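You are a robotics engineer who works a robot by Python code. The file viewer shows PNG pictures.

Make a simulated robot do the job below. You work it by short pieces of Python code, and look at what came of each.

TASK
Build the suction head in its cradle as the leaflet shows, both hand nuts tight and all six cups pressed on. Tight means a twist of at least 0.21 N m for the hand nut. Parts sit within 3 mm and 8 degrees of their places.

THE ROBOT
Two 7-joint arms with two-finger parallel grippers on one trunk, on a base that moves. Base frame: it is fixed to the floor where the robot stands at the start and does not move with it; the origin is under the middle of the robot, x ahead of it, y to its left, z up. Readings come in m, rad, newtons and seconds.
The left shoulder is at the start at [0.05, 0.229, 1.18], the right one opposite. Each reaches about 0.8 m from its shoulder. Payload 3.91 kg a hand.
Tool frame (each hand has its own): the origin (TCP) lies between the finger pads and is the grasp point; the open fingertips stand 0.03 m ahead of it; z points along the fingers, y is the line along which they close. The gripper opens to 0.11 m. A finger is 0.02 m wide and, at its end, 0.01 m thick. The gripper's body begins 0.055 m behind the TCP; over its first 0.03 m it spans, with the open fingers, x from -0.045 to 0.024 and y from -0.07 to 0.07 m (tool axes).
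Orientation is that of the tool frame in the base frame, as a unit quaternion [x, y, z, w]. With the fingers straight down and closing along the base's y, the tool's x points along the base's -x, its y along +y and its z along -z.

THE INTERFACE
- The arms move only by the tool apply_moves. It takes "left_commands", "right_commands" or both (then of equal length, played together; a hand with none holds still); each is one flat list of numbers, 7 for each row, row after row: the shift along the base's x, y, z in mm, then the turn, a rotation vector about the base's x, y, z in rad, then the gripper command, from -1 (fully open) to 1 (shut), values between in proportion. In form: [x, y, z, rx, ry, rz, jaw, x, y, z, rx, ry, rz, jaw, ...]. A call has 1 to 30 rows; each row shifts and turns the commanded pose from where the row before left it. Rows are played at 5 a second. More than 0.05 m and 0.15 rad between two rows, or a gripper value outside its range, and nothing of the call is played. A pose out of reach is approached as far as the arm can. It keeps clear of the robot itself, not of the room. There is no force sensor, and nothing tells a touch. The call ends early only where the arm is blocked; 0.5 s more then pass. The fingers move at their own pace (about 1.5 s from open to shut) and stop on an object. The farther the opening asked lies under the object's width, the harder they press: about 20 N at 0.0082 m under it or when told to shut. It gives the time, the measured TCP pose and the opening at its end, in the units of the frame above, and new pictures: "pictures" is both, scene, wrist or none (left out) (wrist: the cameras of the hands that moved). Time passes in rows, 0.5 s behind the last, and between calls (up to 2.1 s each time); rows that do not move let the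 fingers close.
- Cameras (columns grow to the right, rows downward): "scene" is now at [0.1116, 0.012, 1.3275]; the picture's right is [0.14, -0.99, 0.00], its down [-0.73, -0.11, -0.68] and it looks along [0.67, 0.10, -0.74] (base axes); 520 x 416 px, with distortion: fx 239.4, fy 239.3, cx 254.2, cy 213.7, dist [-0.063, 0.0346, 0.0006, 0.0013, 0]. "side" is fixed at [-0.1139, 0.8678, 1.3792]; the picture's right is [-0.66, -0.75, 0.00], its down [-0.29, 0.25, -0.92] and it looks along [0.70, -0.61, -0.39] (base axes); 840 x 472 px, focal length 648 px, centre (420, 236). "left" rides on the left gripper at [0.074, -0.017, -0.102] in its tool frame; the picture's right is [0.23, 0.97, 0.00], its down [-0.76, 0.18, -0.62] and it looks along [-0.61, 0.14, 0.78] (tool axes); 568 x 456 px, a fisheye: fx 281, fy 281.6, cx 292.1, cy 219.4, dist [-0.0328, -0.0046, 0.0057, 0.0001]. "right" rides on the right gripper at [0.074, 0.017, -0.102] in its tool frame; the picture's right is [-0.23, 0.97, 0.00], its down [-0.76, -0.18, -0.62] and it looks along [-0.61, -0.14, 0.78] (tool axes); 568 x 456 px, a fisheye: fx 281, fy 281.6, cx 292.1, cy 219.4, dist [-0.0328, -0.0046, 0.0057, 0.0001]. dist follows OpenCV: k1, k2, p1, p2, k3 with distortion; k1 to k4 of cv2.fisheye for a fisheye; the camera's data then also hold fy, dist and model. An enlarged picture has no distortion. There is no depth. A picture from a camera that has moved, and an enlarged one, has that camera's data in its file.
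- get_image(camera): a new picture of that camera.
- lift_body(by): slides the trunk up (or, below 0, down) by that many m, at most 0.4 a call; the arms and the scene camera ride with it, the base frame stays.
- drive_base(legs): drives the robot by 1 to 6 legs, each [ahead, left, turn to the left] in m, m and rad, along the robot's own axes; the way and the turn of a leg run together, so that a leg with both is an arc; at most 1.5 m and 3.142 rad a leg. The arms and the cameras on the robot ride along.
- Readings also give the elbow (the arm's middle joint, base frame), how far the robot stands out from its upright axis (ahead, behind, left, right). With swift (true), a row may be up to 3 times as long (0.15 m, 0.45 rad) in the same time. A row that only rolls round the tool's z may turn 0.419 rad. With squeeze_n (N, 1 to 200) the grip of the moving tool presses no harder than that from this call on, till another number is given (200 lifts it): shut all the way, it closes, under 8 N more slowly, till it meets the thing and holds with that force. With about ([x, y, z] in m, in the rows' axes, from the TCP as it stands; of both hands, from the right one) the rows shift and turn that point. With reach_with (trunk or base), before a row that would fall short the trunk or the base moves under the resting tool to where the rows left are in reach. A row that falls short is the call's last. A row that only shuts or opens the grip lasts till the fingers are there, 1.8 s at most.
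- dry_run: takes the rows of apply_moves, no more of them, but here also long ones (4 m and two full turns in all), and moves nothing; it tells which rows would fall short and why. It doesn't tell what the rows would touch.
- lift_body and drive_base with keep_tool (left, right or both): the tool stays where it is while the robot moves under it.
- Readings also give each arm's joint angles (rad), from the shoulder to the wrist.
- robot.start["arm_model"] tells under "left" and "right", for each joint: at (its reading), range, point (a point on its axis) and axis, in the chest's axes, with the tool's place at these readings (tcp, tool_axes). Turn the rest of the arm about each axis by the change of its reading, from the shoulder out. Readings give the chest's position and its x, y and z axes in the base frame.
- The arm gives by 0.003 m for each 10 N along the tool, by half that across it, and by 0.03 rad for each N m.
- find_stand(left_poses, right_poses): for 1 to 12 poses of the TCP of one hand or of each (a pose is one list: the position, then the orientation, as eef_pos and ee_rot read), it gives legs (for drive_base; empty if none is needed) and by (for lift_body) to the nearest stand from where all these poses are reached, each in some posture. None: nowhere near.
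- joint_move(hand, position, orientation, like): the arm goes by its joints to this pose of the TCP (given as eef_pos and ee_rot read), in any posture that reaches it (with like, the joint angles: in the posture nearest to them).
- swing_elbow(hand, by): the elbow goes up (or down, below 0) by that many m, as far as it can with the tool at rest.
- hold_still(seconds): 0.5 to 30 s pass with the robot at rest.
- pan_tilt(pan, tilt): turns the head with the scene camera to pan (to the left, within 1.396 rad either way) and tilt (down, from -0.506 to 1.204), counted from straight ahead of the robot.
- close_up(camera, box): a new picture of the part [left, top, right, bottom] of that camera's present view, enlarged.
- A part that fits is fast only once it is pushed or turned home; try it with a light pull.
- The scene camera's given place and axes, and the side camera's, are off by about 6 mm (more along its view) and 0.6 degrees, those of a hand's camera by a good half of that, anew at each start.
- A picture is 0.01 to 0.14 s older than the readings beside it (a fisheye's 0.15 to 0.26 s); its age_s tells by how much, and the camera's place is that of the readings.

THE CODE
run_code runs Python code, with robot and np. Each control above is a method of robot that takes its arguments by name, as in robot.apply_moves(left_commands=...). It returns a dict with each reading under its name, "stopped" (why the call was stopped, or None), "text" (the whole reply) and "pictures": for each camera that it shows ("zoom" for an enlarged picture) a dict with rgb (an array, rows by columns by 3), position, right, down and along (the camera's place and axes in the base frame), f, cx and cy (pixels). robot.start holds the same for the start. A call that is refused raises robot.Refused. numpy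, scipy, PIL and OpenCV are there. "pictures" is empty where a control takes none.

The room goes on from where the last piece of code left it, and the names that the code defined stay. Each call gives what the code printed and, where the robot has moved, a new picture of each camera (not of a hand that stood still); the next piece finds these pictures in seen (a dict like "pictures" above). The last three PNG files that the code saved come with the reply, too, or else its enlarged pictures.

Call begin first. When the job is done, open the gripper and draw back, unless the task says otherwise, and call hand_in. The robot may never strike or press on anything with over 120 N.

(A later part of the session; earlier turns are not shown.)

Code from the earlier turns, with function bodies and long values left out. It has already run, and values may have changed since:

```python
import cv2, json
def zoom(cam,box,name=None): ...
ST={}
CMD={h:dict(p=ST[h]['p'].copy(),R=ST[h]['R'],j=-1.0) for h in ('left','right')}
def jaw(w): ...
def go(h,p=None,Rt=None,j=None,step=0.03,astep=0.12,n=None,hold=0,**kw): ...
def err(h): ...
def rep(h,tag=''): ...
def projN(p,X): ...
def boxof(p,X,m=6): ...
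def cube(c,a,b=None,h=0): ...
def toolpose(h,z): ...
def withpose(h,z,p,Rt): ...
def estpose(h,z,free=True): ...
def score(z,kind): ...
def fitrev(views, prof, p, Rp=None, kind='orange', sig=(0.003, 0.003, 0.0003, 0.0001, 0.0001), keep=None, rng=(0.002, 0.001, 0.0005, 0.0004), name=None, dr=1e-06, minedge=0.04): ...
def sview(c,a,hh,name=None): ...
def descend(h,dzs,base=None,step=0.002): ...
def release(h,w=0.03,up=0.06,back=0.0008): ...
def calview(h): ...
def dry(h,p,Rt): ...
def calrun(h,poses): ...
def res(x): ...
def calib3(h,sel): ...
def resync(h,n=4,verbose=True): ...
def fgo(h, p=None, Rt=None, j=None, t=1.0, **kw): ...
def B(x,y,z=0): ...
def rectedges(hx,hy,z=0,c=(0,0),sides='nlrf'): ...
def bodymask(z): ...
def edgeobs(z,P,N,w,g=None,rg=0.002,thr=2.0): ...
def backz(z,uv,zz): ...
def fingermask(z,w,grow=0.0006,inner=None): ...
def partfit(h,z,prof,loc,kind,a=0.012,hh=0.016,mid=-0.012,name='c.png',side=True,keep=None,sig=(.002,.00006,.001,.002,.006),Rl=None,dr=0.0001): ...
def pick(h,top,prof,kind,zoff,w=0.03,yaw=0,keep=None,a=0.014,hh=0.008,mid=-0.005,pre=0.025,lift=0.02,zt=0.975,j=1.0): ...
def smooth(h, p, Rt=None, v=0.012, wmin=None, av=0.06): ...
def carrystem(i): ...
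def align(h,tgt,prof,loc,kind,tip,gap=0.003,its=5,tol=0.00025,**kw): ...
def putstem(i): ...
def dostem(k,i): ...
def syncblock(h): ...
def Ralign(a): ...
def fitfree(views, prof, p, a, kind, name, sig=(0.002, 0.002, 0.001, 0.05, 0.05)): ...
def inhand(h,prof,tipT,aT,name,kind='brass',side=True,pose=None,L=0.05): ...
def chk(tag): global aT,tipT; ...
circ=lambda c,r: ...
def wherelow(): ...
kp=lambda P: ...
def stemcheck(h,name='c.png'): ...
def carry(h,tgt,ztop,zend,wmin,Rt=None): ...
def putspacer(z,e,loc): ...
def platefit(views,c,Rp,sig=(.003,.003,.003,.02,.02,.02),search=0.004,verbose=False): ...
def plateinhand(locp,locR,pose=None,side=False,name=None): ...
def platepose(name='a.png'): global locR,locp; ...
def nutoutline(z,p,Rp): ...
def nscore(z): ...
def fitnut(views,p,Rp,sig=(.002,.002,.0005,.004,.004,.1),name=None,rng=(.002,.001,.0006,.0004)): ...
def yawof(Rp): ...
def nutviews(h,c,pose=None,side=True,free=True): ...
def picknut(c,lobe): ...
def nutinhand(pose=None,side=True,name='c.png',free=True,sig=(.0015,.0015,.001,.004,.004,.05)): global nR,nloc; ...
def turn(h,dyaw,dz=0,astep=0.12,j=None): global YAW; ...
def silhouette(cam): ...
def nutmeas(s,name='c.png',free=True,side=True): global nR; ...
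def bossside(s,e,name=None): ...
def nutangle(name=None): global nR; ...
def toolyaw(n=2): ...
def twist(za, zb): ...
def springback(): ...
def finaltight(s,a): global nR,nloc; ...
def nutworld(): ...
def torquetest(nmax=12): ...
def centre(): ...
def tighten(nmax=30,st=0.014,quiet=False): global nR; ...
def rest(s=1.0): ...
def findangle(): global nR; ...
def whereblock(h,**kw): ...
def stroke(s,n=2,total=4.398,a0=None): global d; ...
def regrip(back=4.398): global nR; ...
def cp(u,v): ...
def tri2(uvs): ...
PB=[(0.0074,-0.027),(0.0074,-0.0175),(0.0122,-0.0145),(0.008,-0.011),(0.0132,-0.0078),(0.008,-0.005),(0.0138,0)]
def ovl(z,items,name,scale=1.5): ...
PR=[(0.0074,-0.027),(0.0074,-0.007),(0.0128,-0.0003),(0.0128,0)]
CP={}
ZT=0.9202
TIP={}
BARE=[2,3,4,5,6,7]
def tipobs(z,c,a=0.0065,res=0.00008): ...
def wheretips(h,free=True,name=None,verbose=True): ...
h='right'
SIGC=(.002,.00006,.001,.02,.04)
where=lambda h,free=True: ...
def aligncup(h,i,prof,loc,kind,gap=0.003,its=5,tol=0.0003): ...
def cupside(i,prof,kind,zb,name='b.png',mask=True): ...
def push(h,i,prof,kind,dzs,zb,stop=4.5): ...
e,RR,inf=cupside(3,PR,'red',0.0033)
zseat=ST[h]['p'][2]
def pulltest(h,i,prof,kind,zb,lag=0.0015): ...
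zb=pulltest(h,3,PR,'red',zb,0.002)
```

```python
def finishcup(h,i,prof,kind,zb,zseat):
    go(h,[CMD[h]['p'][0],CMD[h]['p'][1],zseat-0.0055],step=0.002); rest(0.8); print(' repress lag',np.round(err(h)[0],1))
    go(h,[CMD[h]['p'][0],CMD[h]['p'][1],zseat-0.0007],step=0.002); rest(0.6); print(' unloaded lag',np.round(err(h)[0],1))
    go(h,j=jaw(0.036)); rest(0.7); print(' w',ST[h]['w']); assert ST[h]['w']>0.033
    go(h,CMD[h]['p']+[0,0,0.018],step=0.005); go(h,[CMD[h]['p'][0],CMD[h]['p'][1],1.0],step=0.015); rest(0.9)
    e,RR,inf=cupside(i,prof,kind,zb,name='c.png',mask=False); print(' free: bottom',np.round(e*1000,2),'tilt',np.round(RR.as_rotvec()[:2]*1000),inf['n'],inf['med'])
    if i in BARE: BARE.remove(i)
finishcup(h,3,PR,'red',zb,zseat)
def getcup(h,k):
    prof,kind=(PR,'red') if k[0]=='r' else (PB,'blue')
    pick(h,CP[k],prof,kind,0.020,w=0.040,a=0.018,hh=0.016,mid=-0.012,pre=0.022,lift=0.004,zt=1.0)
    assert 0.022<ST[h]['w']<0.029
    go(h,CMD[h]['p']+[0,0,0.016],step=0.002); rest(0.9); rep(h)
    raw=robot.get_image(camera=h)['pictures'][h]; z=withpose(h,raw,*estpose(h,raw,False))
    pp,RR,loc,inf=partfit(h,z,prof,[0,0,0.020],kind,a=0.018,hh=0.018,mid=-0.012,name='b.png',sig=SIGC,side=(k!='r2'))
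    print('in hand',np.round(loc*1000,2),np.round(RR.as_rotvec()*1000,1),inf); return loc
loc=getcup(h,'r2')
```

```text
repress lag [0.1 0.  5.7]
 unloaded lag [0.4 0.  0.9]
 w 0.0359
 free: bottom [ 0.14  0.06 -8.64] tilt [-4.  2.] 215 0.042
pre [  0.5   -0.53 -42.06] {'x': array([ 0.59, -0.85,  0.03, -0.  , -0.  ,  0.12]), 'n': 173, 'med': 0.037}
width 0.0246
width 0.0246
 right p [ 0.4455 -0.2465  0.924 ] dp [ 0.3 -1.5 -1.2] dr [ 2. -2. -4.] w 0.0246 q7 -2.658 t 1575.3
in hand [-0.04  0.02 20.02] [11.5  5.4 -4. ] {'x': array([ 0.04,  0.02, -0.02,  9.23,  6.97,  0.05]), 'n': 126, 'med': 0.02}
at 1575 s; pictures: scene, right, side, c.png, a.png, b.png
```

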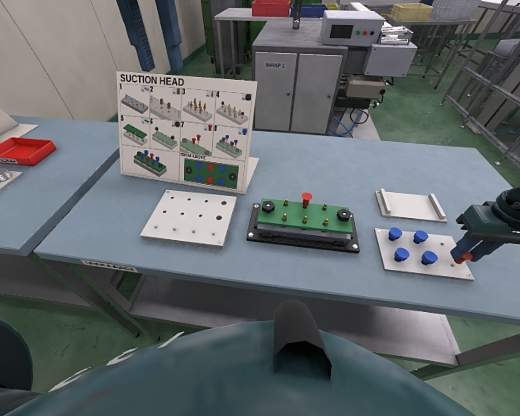

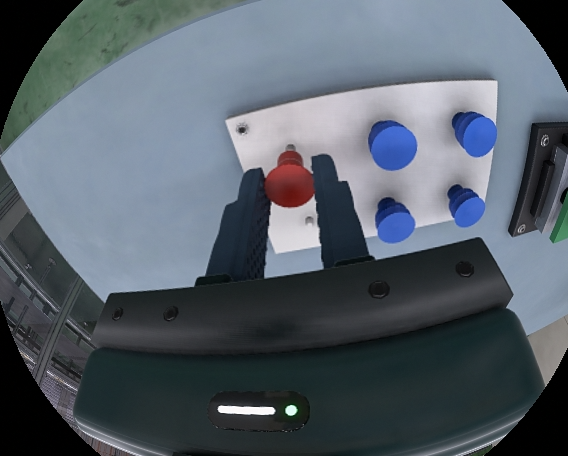

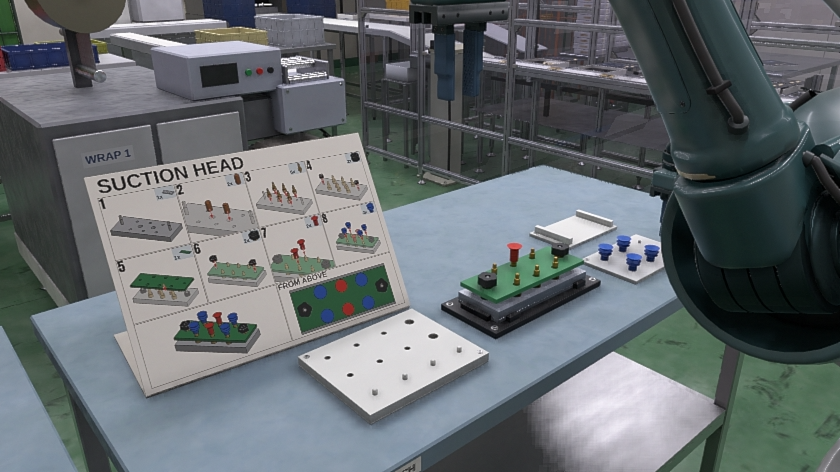

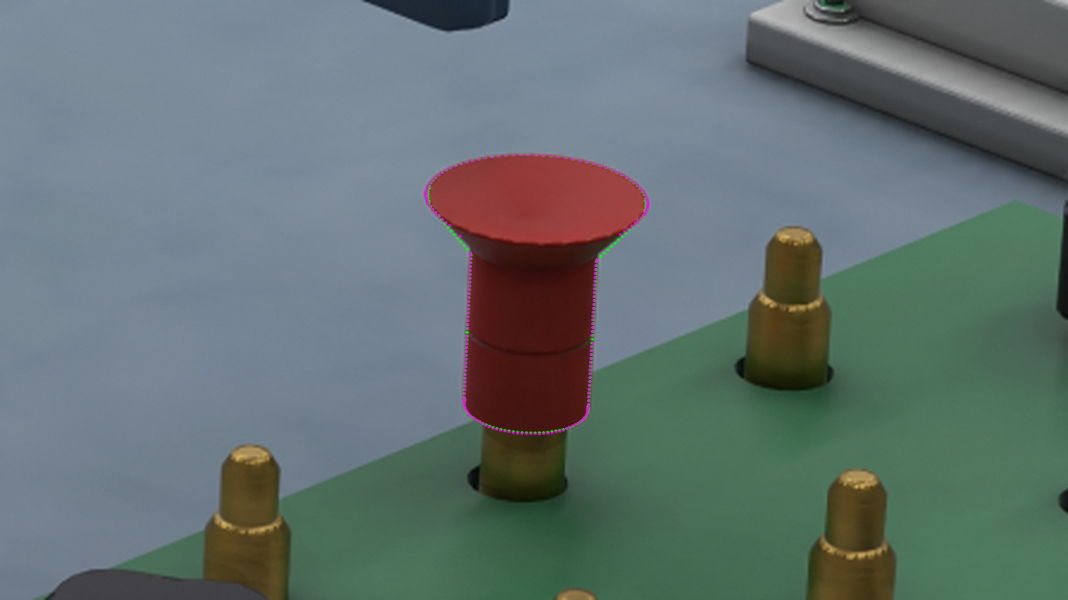

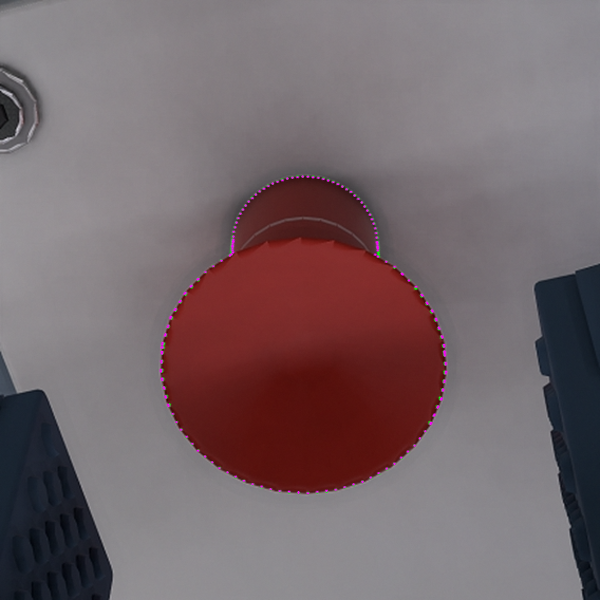

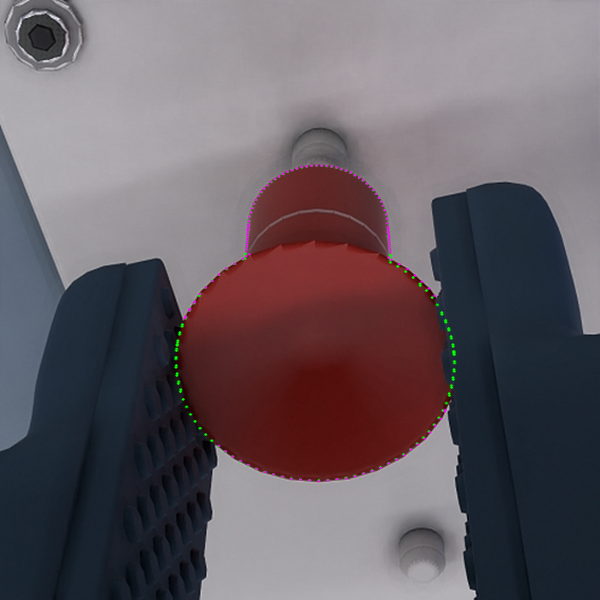

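```python
carry(h,TIP[6],0.998,ZT+0.007+0.027+loc[2],0.02); rep(h)
z,e,loc,RR=aligncup(h,6,PR,loc,'red',tol=0.0005)
rep(h)
```

```text
right p [0.4915 0.0939 0.9735] dp [ 1.2 -0.4 -0.7] dr [ 2. -2. -4.] w 0.0246 q7 -2.011 t 1587.5
  tips [(5, (-1.1, 0.74), 0.88), (7, (-1.1, 1.3), 0.84)]
2 e [ 1.34 -0.59  6.89] loc [ 0.52  0.02 19.1 ] tilt [14.7  9.7 -4. ] 218 0.026
  tips [(5, (0.18, 1.22), 0.88), (7, (0.18, 1.06), 0.85)]
2 e [-0.07 -0.62  3.3 ] loc [-0.06  0.01 20.14] tilt [ 8.8  8.9 -5. ] 223 0.048
  tips [(5, (0.26, 1.14), 0.89), (7, (0.18, 0.98), 0.86)]
2 e [-0.15 -0.56  3.28] loc [-0.06  0.   20.11] tilt [10.2 10.1 -5. ] 217 0.041
  tips [(5, (-0.62, 0.9), 0.89), (7, (-0.7, 1.22), 0.88)]
2 e [-0.3   0.42  3.2 ] loc [ 0.3   0.01 19.47] tilt [14.  11.1 -4.9] 217 0.031
  tips [(5, (-0.78, 0.9), 0.89), (7, (-0.86, 1.54), 0.86)]
2 e [-0.04 -0.65  3.04] loc [ 0.52  0.02 19.09] tilt [14.9  6.  -4.6] 218 0.049
 right p [0.4898 0.094  0.9691] dp [ 0.6 -0.9 -0.8] dr [ 2. -2. -4.] w 0.0246 q7 -2.005 t 1593.4
at 1593 s; pictures: scene, right, side, a.png
```

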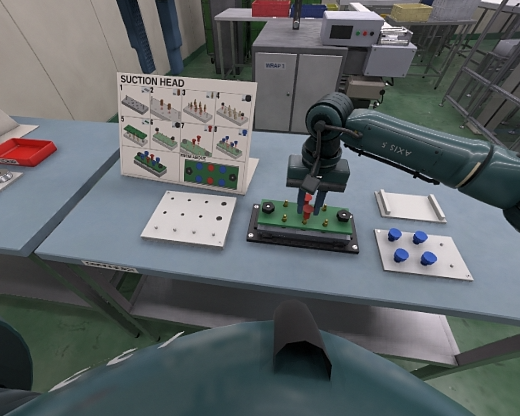

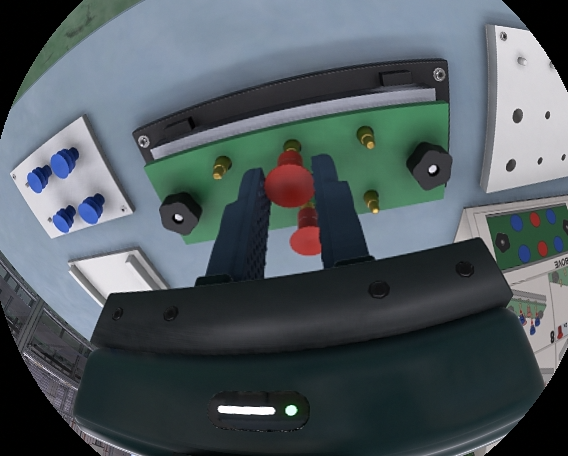

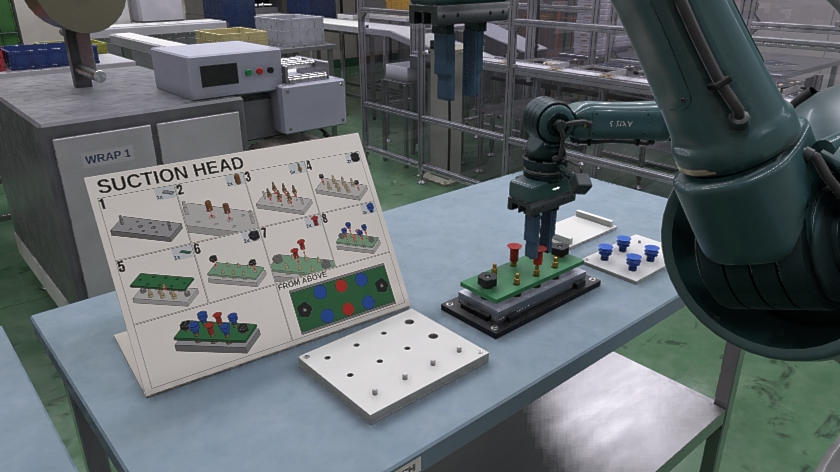

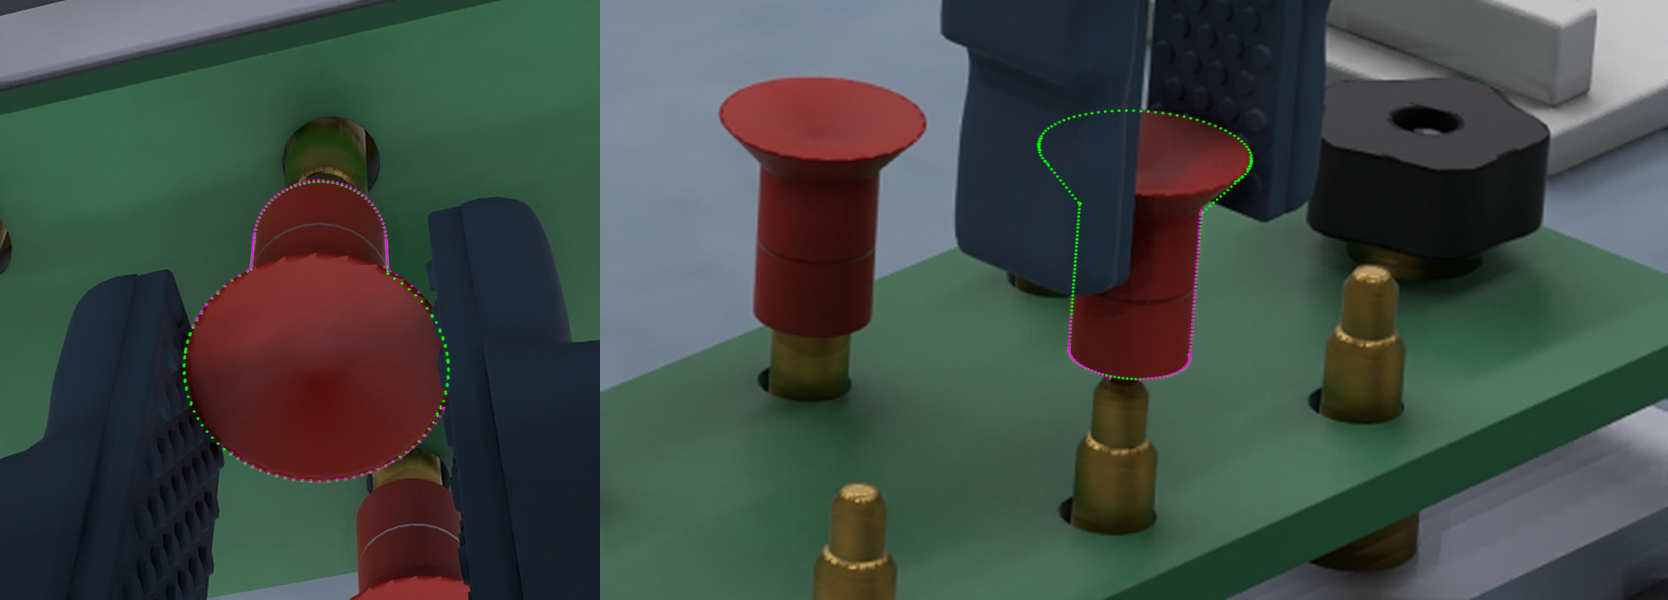

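```python
go(h,CMD[h]['p']+[0,0.0005,-0.002]); rest(1.0)
z,e,loc,RR=aligncup(h,6,PR,loc,'red',its=1)
assert np.linalg.norm(e[:2])<0.0008
zb=push(h,6,PR,'red',[0.003,0.002],e[2],stop=2.0)
assert zb<-0.0022
zb=push(h,6,PR,'red',[0.002]*6,zb,stop=5.8)
```

```text
tips [(5, (-0.54, 0.98), 0.89), (7, (-0.54, 1.78), 0.87)]
2 e [0.68 0.48 1.02] loc [ 0.73  0.02 18.74] tilt [16.3  9.2 -4.7] 217 0.036
Traceback (most recent call last):
  File "code103", line 3, in <module>
    assert np.linalg.norm(e[:2])<0.0008
           ^^^^^^^^^^^^^^^^^^^^^^^^^^^^
AssertionError
at 1595 s; pictures: scene, side, a.png
```

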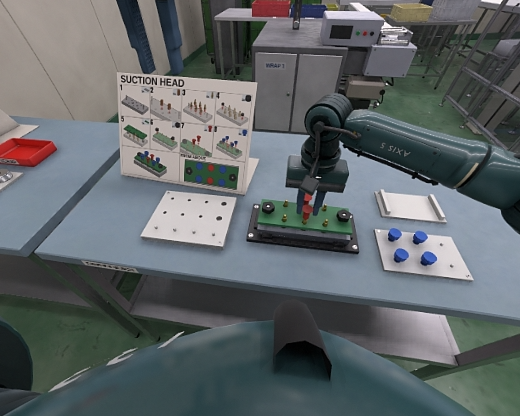

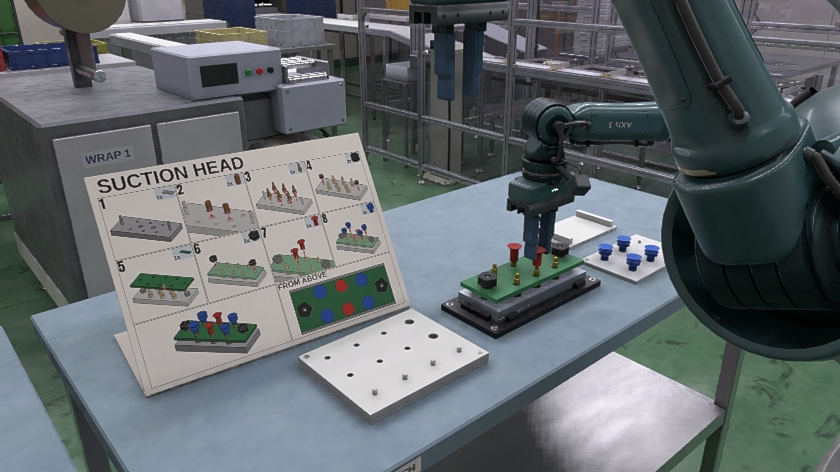

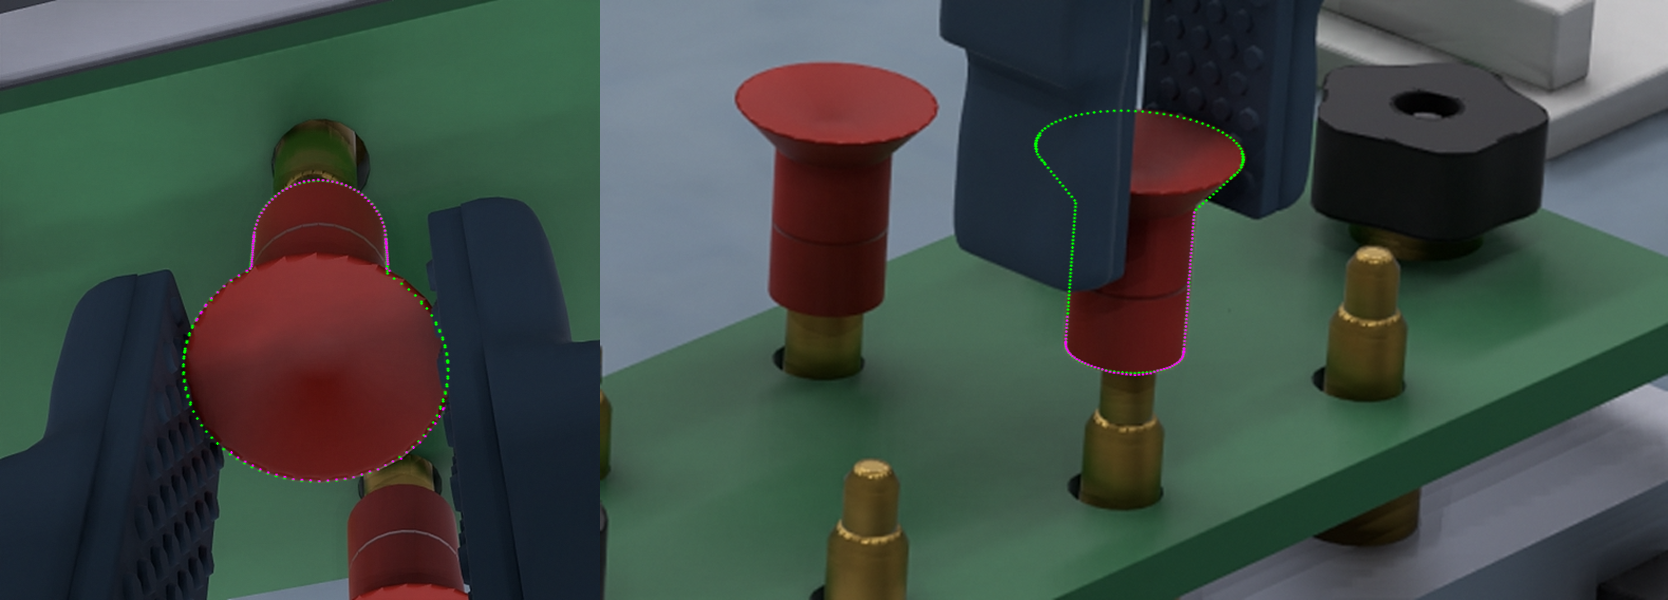

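```python
zb=push(h,6,PR,'red',[0.002,0.002],0.001,stop=2.0)
assert zb<-0.0018
zb=push(h,6,PR,'red',[0.002]*7,zb,stop=5.8)
```

```text
cmd z 0.9659 cup bottom [ 0.23 -0.18 -0.82] tilt [-8. -7.] lag [ 2.3 -0.9  0.2] [ 0. -4. -4.] w 0.0246 96 0.017
 cmd z 0.9639 cup bottom [ 0.25 -0.17 -2.29] tilt [-7. -8.] lag [ 1.2 -0.4  0.7] [ 2. -2. -4.] w 0.0246 95 0.019
 cmd z 0.9619 cup bottom [ 0.27 -0.17 -3.24] tilt [-8. -8.] lag [ 1.3 -1.4  2.5] [ 2. -4. -4.] w 0.0246 98 0.018
 cmd z 0.9599 cup bottom [ 0.35 -0.19 -4.46] tilt [ -9. -10.] lag [ 0.9 -0.3  1.9] [ 2. -4. -4.] w 0.0246 91 0.019
 cmd z 0.9579 cup bottom [ 0.38 -0.19 -5.27] tilt [ -9. -11.] lag [ 1.8 -0.5  3. ] [ 2. -4. -4.] w 0.0246 91 0.027
 cmd z 0.9559 cup bottom [ 0.38 -0.14 -8.56] tilt [ -8. -11.] lag [ 2.1 -0.2  1.8] [ 2. -4. -4.] w 0.0246 91 0.032
 cmd z 0.9539 cup bottom [ 0.42 -0.16 -8.7 ] tilt [ -9. -12.] lag [ 2.2 -0.2  3.7] [ 2. -4. -4.] w 0.0246 92 0.03
 cmd z 0.9519 cup bottom [ 0.44 -0.07 -9.01] tilt [ -6. -12.] lag [ 2.2 -0.1  5.3] [ 0. -6. -6.] w 0.0246 91 0.033
 cmd z 0.9499 cup bottom [ 0.53 -0.   -9.28] tilt [ -5. -13.] lag [ 1.1 -1.1  8.4] [ 0. -6. -6.] w 0.0246 98 0.039
 stop
at 1609 s; pictures: scene, right, side, b.png
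```

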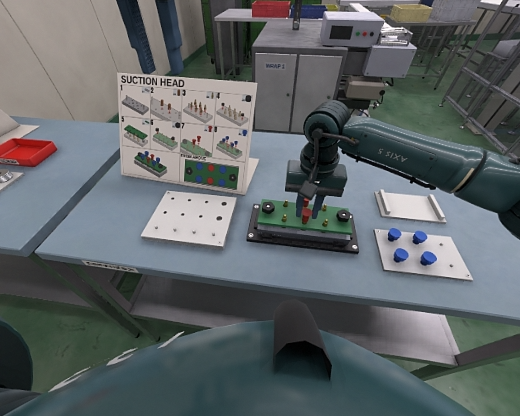

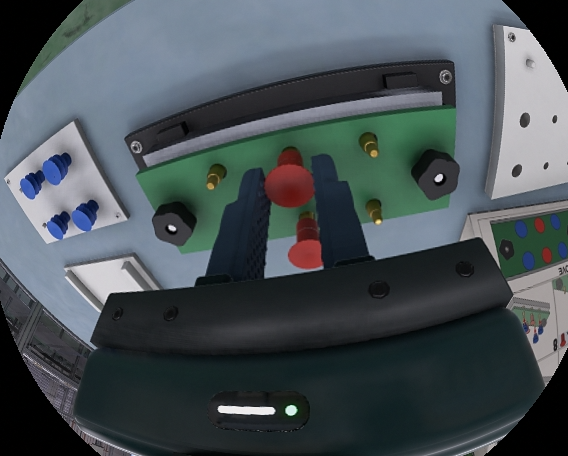

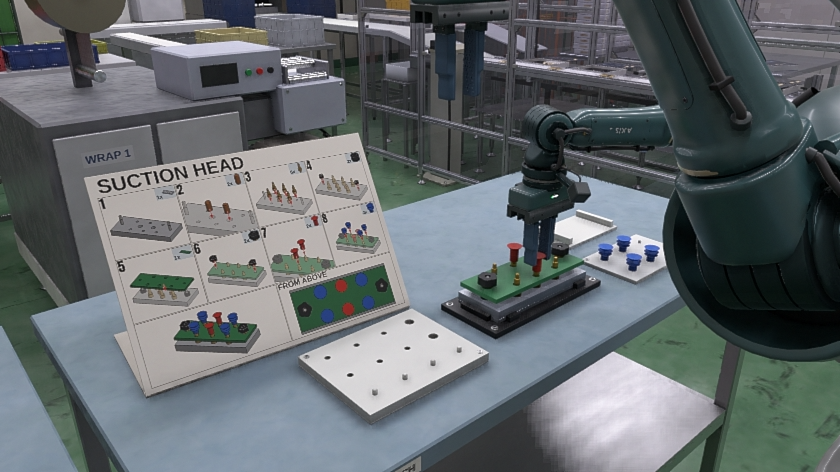

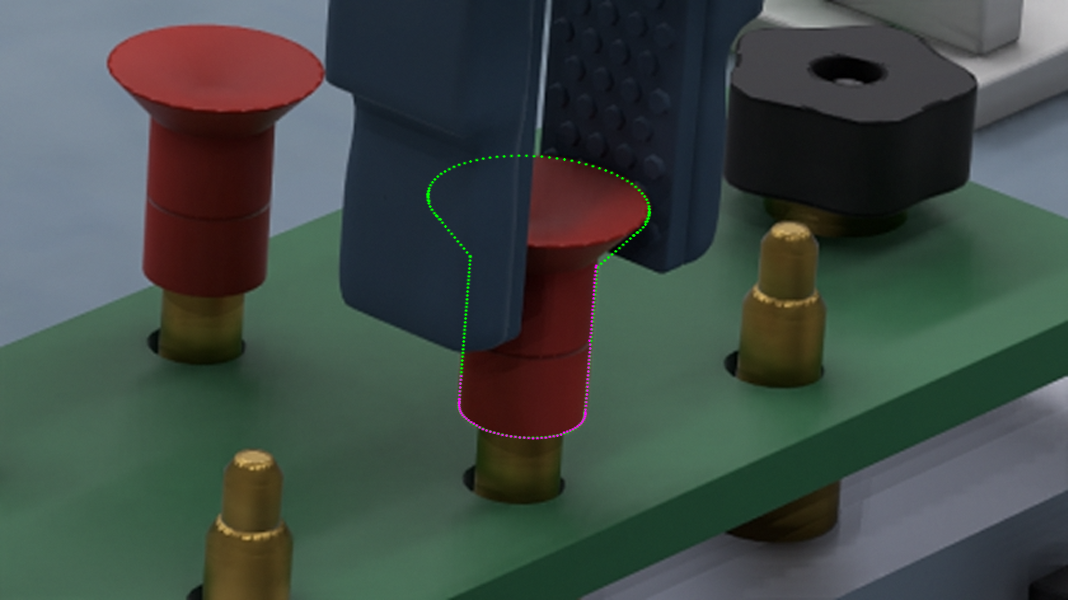

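```python
zseat=ST[h]['p'][2]+0.0003
zb=push(h,6,PR,'red',[-0.005],zb-0.003,stop=9)
zb=pulltest(h,6,PR,'red',zb,0.002)
assert zb<-0.008
finishcup(h,6,PR,'red',zb,zseat)
loc=getcup(h,'b1')
```

```text
cmd z 0.9549 cup bottom [ 0.46 -0.02 -9.23] tilt [ -5. -11.] lag [ 1.2 -1.2  3.4] [ 0. -4. -6.] w 0.0246 97 0.035
 pull: cmd z 0.96 cup bottom [ 0.42 -0.04 -8.62] lag [ 1.2 -1.2 -1.1]
 repress lag [ 1.2 -1.1  5.7]
 unloaded lag [ 1.3 -1.1  0.9]
 w 0.0363
 free: bottom [ 0.12  0.45 -8.5 ] tilt [7. 7.] 216 0.048
drift right [ 2.7 -1.3 -0.1] [-2. -2. -4.]
resync [ 2.2 -0.1 -0.2] [-0.1 -2.5 -4.1]
pre [ -0.06   0.35 -41.92] {'x': array([-0.34, -0.12, -0.01, -0.  , -0.  ,  0.04]), 'n': 116, 'med': 0.03}
width 0.0254
width 0.0254
 right p [ 0.505  -0.1251  0.9265] dp [ 0.2 -0.4  1. ] dr [2. 0. 4.] w 0.0254 q7 -2.45 t 1636.2
in hand [-0.48 -0.   21.53] [-0.3 13.1  4.1] {'x': array([ 0.48,  0.  , -1.53, -2.06, 12.98, -0.06]), 'n': 150, 'med': 0.112}
at 1636 s; pictures: scene, right, side, c.png, a.png, b.png
```

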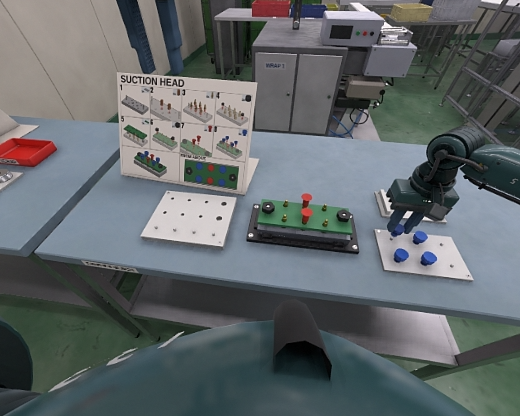

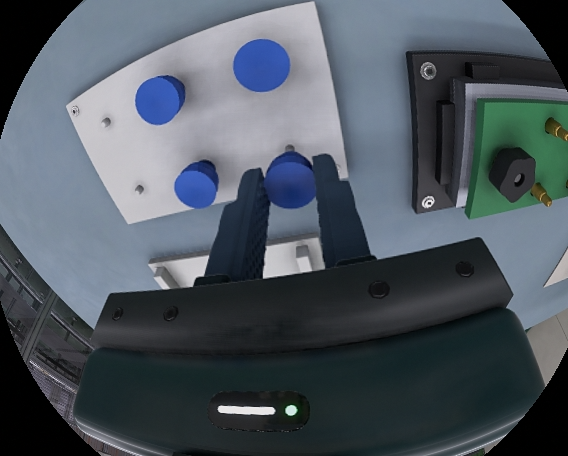

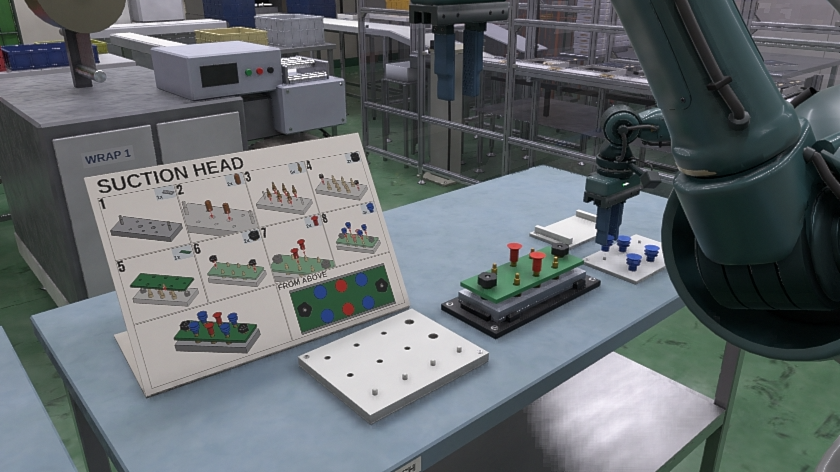

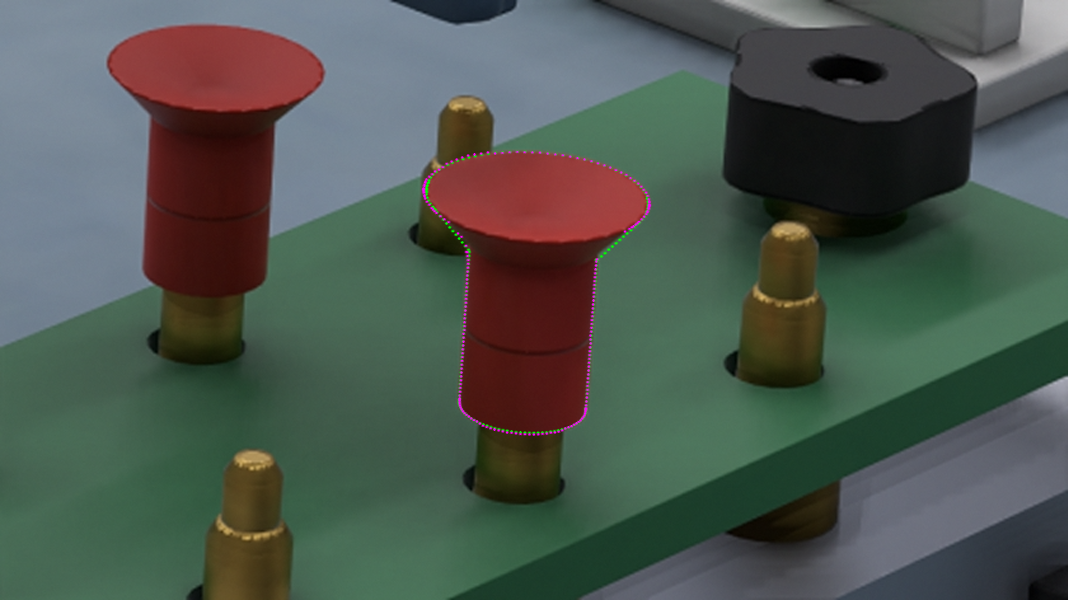

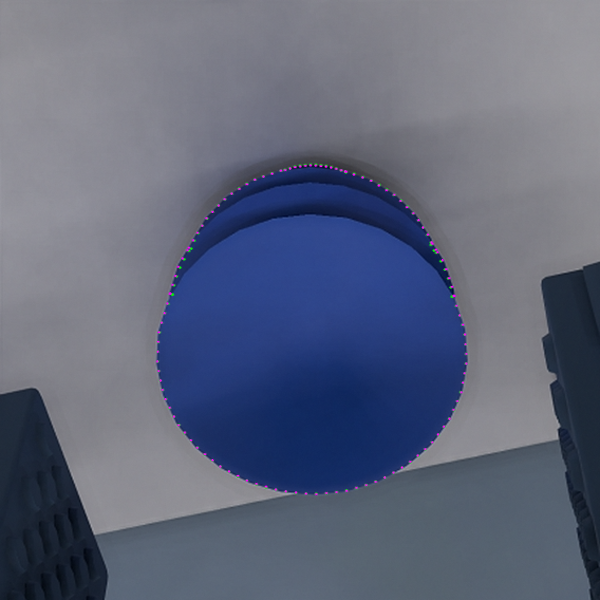

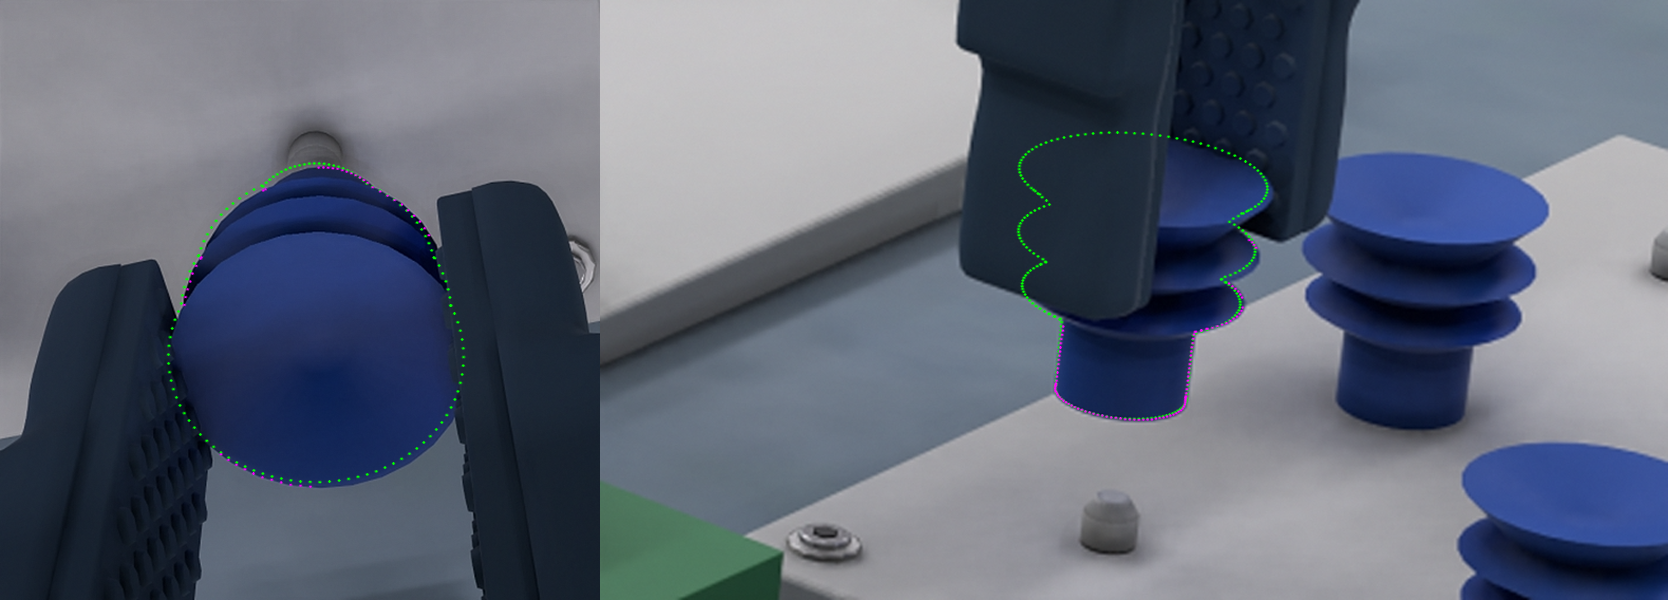

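```python
REDL={3:TIP[3]+[0.0002,0.0001,0.0184],6:TIP[6]+[0.0003,0.0002,0.0184]}
def wheretips(h,free=True,name=None,verbose=True):
    raw=robot.get_image(camera=h)['pictures'][h]; pose=estpose(h,raw,free); q=withpose(h,raw,*pose); w=ST[h]['w']
    D=[]
    for i in BARE:
        if np.linalg.norm((TIP[i]-pose[0])[:2])<0.01: continue
        z=withpose(h,zoom(h,boxof(q,cube(TIP[i],0.010,0.010),2)),*pose); m=(fingermask(z,w,0.001)>0)|bodymask(z)
        o=tipobs(z,TIP[i])
        if o is None: continue
        u=projN(z,np.array(circ(TIP[i],0.003))).astype(int)
        if m[u[:,1],u[:,0]].any() or o[1]<0.5: continue
        D.append((i,o[0]-TIP[i],o[1]))
    for i,c in REDL.items():
        z=withpose(h,zoom(h,boxof(q,cube(c+[0,0,-0.012],0.016,0.016,0.015),2)),*pose); z['mask']=((fingermask(z,w,0.0015)>0)|bodymask(z)).astype(np.uint8)
        try: pp,RR,inf=fitrev([z],PR,c,kind='red',sig=(.002,.002,.00003,.002,.002),keep=lambda P:P[:,2]<-0.0125,dr=0.0001,rng=(0.003,0.002,0.001,0.0005,0.0004))
        except Exception as ex: continue
        if inf['n']>60: D.append((-i,(pp-c)*[1,1,0],inf['n']))
    if not D: return withpose(h,raw,*pose),0
    if verbose: print('  marks',[(i,tuple(float(v) for v in np.round(d[:2]*1000,2)),round(float(s),2)) for i,d,s in D])
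    d=np.median([x[1] for x in D],0) if len(D)>2 else np.mean([x[1] for x in D],0)
    return withpose(h,raw,pose[0]-d,pose[1]),len(D)
carry(h,TIP[4],1.0,ZT+0.007+0.027+loc[2],0.02); rep(h)
z,e,loc,RR=aligncup(h,4,PB,loc,'blue',tol=0.0006)
rep(h)
```

```text
right p [0.5397 0.0457 0.9771] dp [-0.1 -0.8  1.4] dr [2. 0. 4.] w 0.0254 q7 -2.225 t 1645.3
  marks [(2, (-0.54, 0.18), 0.79), (5, (-0.22, 0.18), 0.67), (7, (-0.22, 0.58), 0.76), (-3, (-0.48, 0.56), 70.0)]
4 e [ 0.09 -0.3   9.16] loc [-0.6   0.02 21.  ] tilt [23.3  1.3  4.4] 200 0.037
  marks [(2, (-1.26, 1.14), 0.77), (5, (-1.18, 1.14), 0.59), (7, (-1.18, 1.06), 0.71), (-3, (-1.21, 1.29), 74.0)]
4 e [-0.68 -0.67  2.43] loc [-1.08  0.01 21.75] tilt [18.6  4.3  4.3] 200 0.068
  marks [(2, (-0.38, 0.58), 0.77), (5, (-0.22, 0.66), 0.67), (7, (-0.38, 0.74), 0.76), (-3, (-0.4, 0.77), 74.0)]
4 e [ 0.28 -0.47  2.41] loc [-0.95  0.01 21.57] tilt [20.1  2.5  3.2] 202 0.066
 right p [0.5387 0.046  0.9709] dp [-1.4 -1.   1. ] dr [2. 0. 4.] w 0.0254 q7 -2.227 t 1648.3
at 1648 s; pictures: scene, right, side, a.png
```

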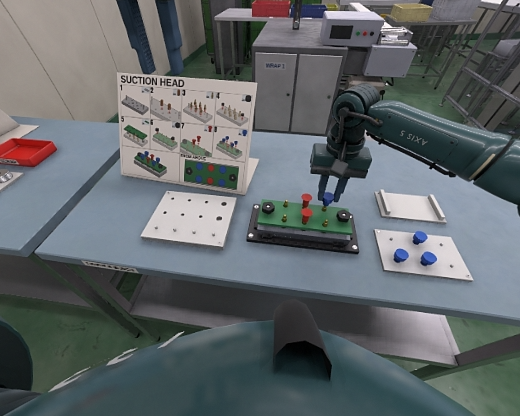

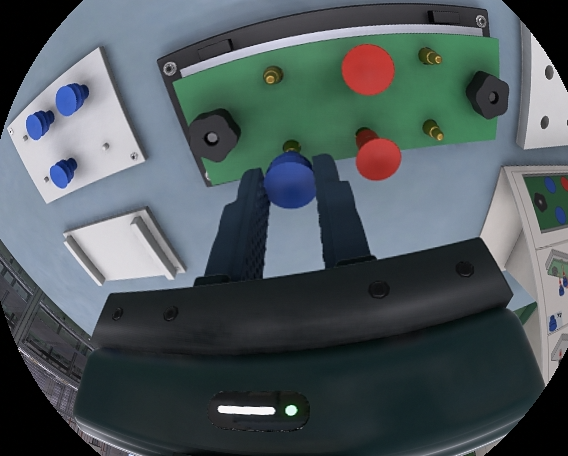

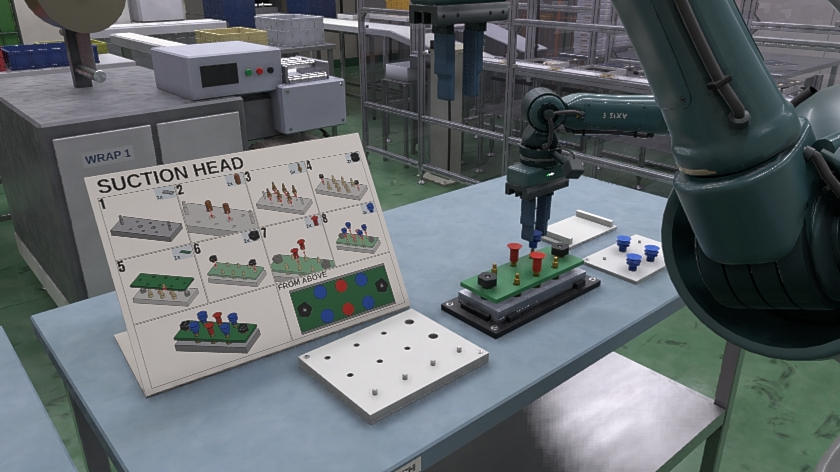

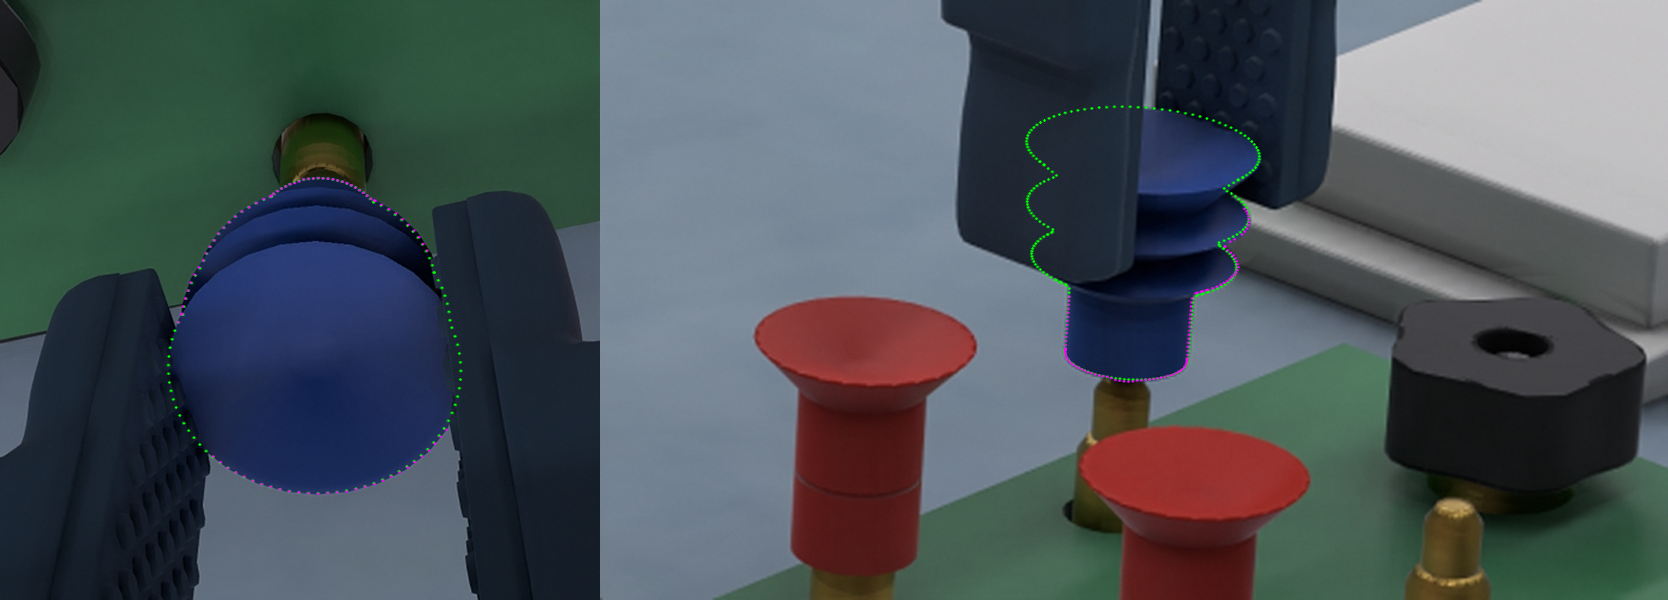

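```python
def cupside(i,prof,kind,zb,name='b.png',mask=True):
    top=np.array([TIP[i][0],TIP[i][1],ZT+zb+0.027]); zs=sview(TIP[i]+[0,0,0.006],0.02,0.024); m=np.zeros(zs['rgb'].shape[:2],np.uint8)
    if mask:
        s=ST['right']; zs.update(tp=s['p']-[0,0.001,0],tR=s['R']); m=fingermask(zs,s['w'],0.0015)
    if kind=='blue' and i==4: m=m|cv2.dilate((score(zs,'red')>0.7).astype(np.uint8),np.ones((13,13),np.uint8))
    zs['mask']=m
    pp,RR,inf=fitrev([zs],prof,top,kind=kind,sig=(.0002,.0002,.003,.03,.03),dr=0.0001,name=name,rng=(0.003,0.002,0.001,0.0005,0.0004))
    bot=pp+RR.apply([0,0,-0.027]); return (bot-TIP[i]),RR,inf
zb=push(h,4,PB,'blue',[0.003,0.002],e[2],stop=3.0)
assert zb<-0.0015
zb=push(h,4,PB,'blue',[0.002]*7,zb,stop=6.5)
```

```text
cmd z 0.9669 cup bottom [-0.2   0.25 -0.23] tilt [9. 7.] lag [ 0.2 -0.7  0.6] [2. 0. 4.] w 0.0254 98 0.036
 cmd z 0.9649 cup bottom [-0.07  0.33 -1.59] tilt [12.  3.] lag [ 0.3 -1.   1.4] [2. 0. 4.] w 0.0254 103 0.038
 cmd z 0.9629 cup bottom [-0.    0.25 -2.6 ] tilt [8. 1.] lag [-0.7  0.   3. ] [ 2. -2.  4.] w 0.0254 103 0.038
 cmd z 0.9609 cup bottom [-0.11  0.37 -3.25] tilt [13.  5.] lag [-1.3 -0.1  4. ] [ 4. -2.  4.] w 0.0254 85 0.041
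 cmd z 0.9589 cup bottom [-0.07  0.36 -4.53] tilt [12.  4.] lag [-1.5 -1.1  3.5] [ 4. -2.  4.] w 0.0254 72 0.055
 cmd z 0.9569 cup bottom [-0.16  0.41 -6.77] tilt [15.  6.] lag [-1.1 -0.4  4.3] [ 2. -2.  4.] w 0.0254 63 0.064
 cmd z 0.9549 cup bottom [-0.08  0.42 -7.91] tilt [15.  4.] lag [-0.2  0.   4.1] [ 2. -4.  4.] w 0.0254 55 0.052
 cmd z 0.9529 cup bottom [-0.01  0.48 -8.2 ] tilt [17.  2.] lag [-0.1  0.   5.8] [ 2. -4.  4.] w 0.0254 55 0.051
 cmd z 0.9509 cup bottom [-0.03  0.55 -8.26] tilt [19.  3.] lag [ 0.  -0.1  7.7] [ 4. -6.  8.] w 0.0254 55 0.046
 stop
at 1662 s; pictures: scene, right, side, b.png
```

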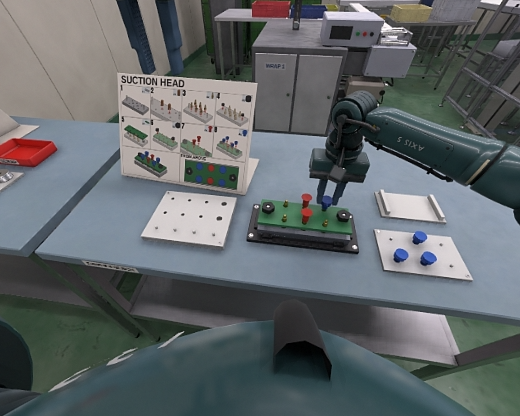

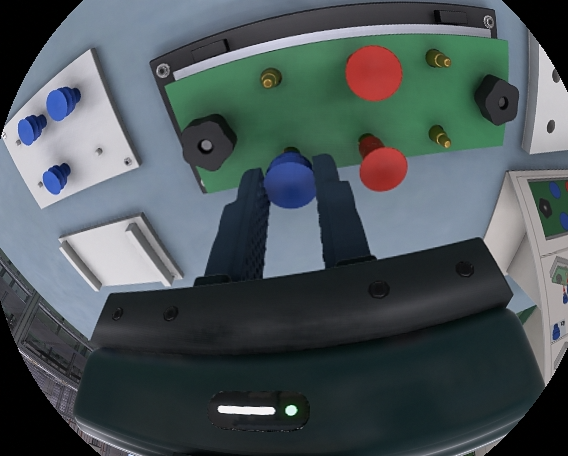

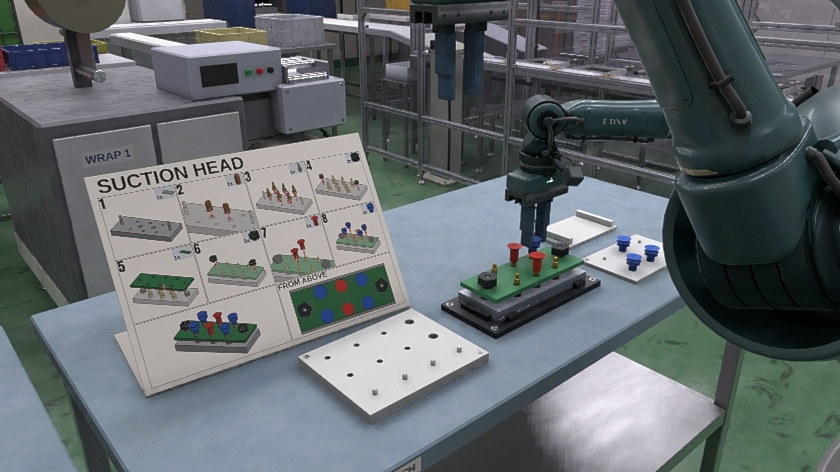

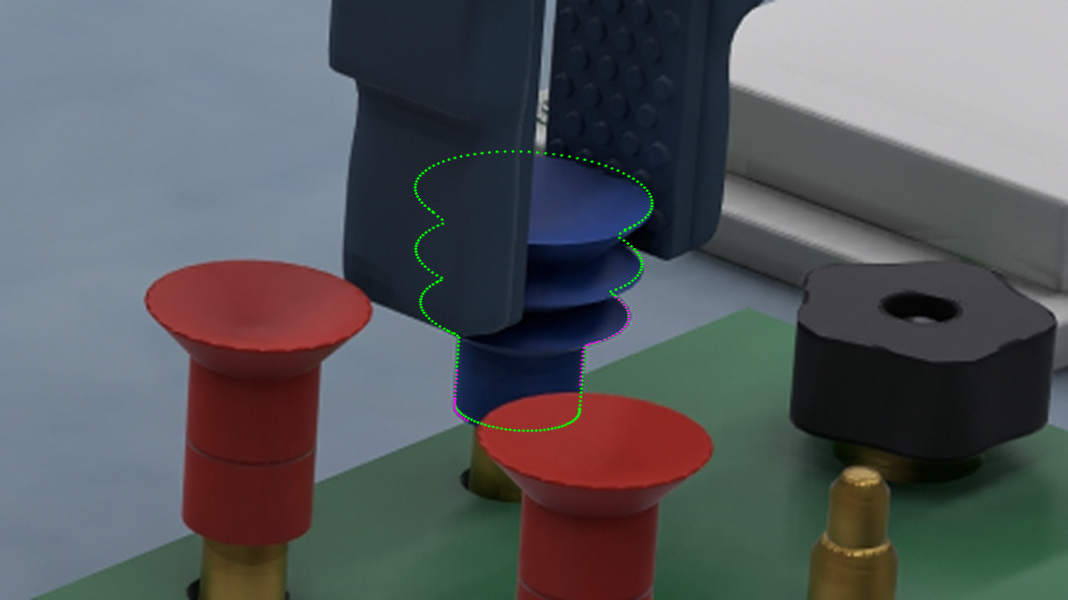

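```python
zseat=ST[h]['p'][2]+0.0001
zb=push(h,4,PB,'blue',[-0.005],zb-0.003,stop=9)
zb=pulltest(h,4,PB,'blue',zb,0.0017)
assert zb<-0.0075
finishcup(h,4,PB,'blue',zb,zseat)
loc=getcup(h,'b3')
```

```text
cmd z 0.9559 cup bottom [-0.01  0.57 -8.21] tilt [20.  2.] lag [ 0.9 -0.8  2.9] [ 2. -2.  4.] w 0.0254 60 0.044
 pull: cmd z 0.9609 cup bottom [-0.06  0.52 -7.78] lag [ 1.  -0.9 -1.7]
 repress lag [ 1.  -0.8  5.9]
 unloaded lag [ 1.1 -0.8  1.1]
 w 0.0363
 free: bottom [ 0.05  0.34 -8.53] tilt [6. 7.] 172 0.057
pre [  0.35   0.66 -43.24] {'x': array([-0.07,  0.06, -0.01, -0.  , -0.  ,  0.02]), 'n': 114, 'med': 0.027}
width 0.0251
width 0.0251
 right p [ 0.4443 -0.126   0.9271] dp [-1.2 -1.7  1.6] dr [2. 0. 4.] w 0.0251 q7 -2.321 t 1685.4
in hand [ 0.36  0.01 22.22] [17.2 -4.6  4.1] {'x': array([-0.36,  0.02, -2.22, 15.41, -4.63, -0.06]), 'n': 209, 'med': 0.069}
at 1685 s; pictures: scene, right, side, c.png, a.png, b.png
```

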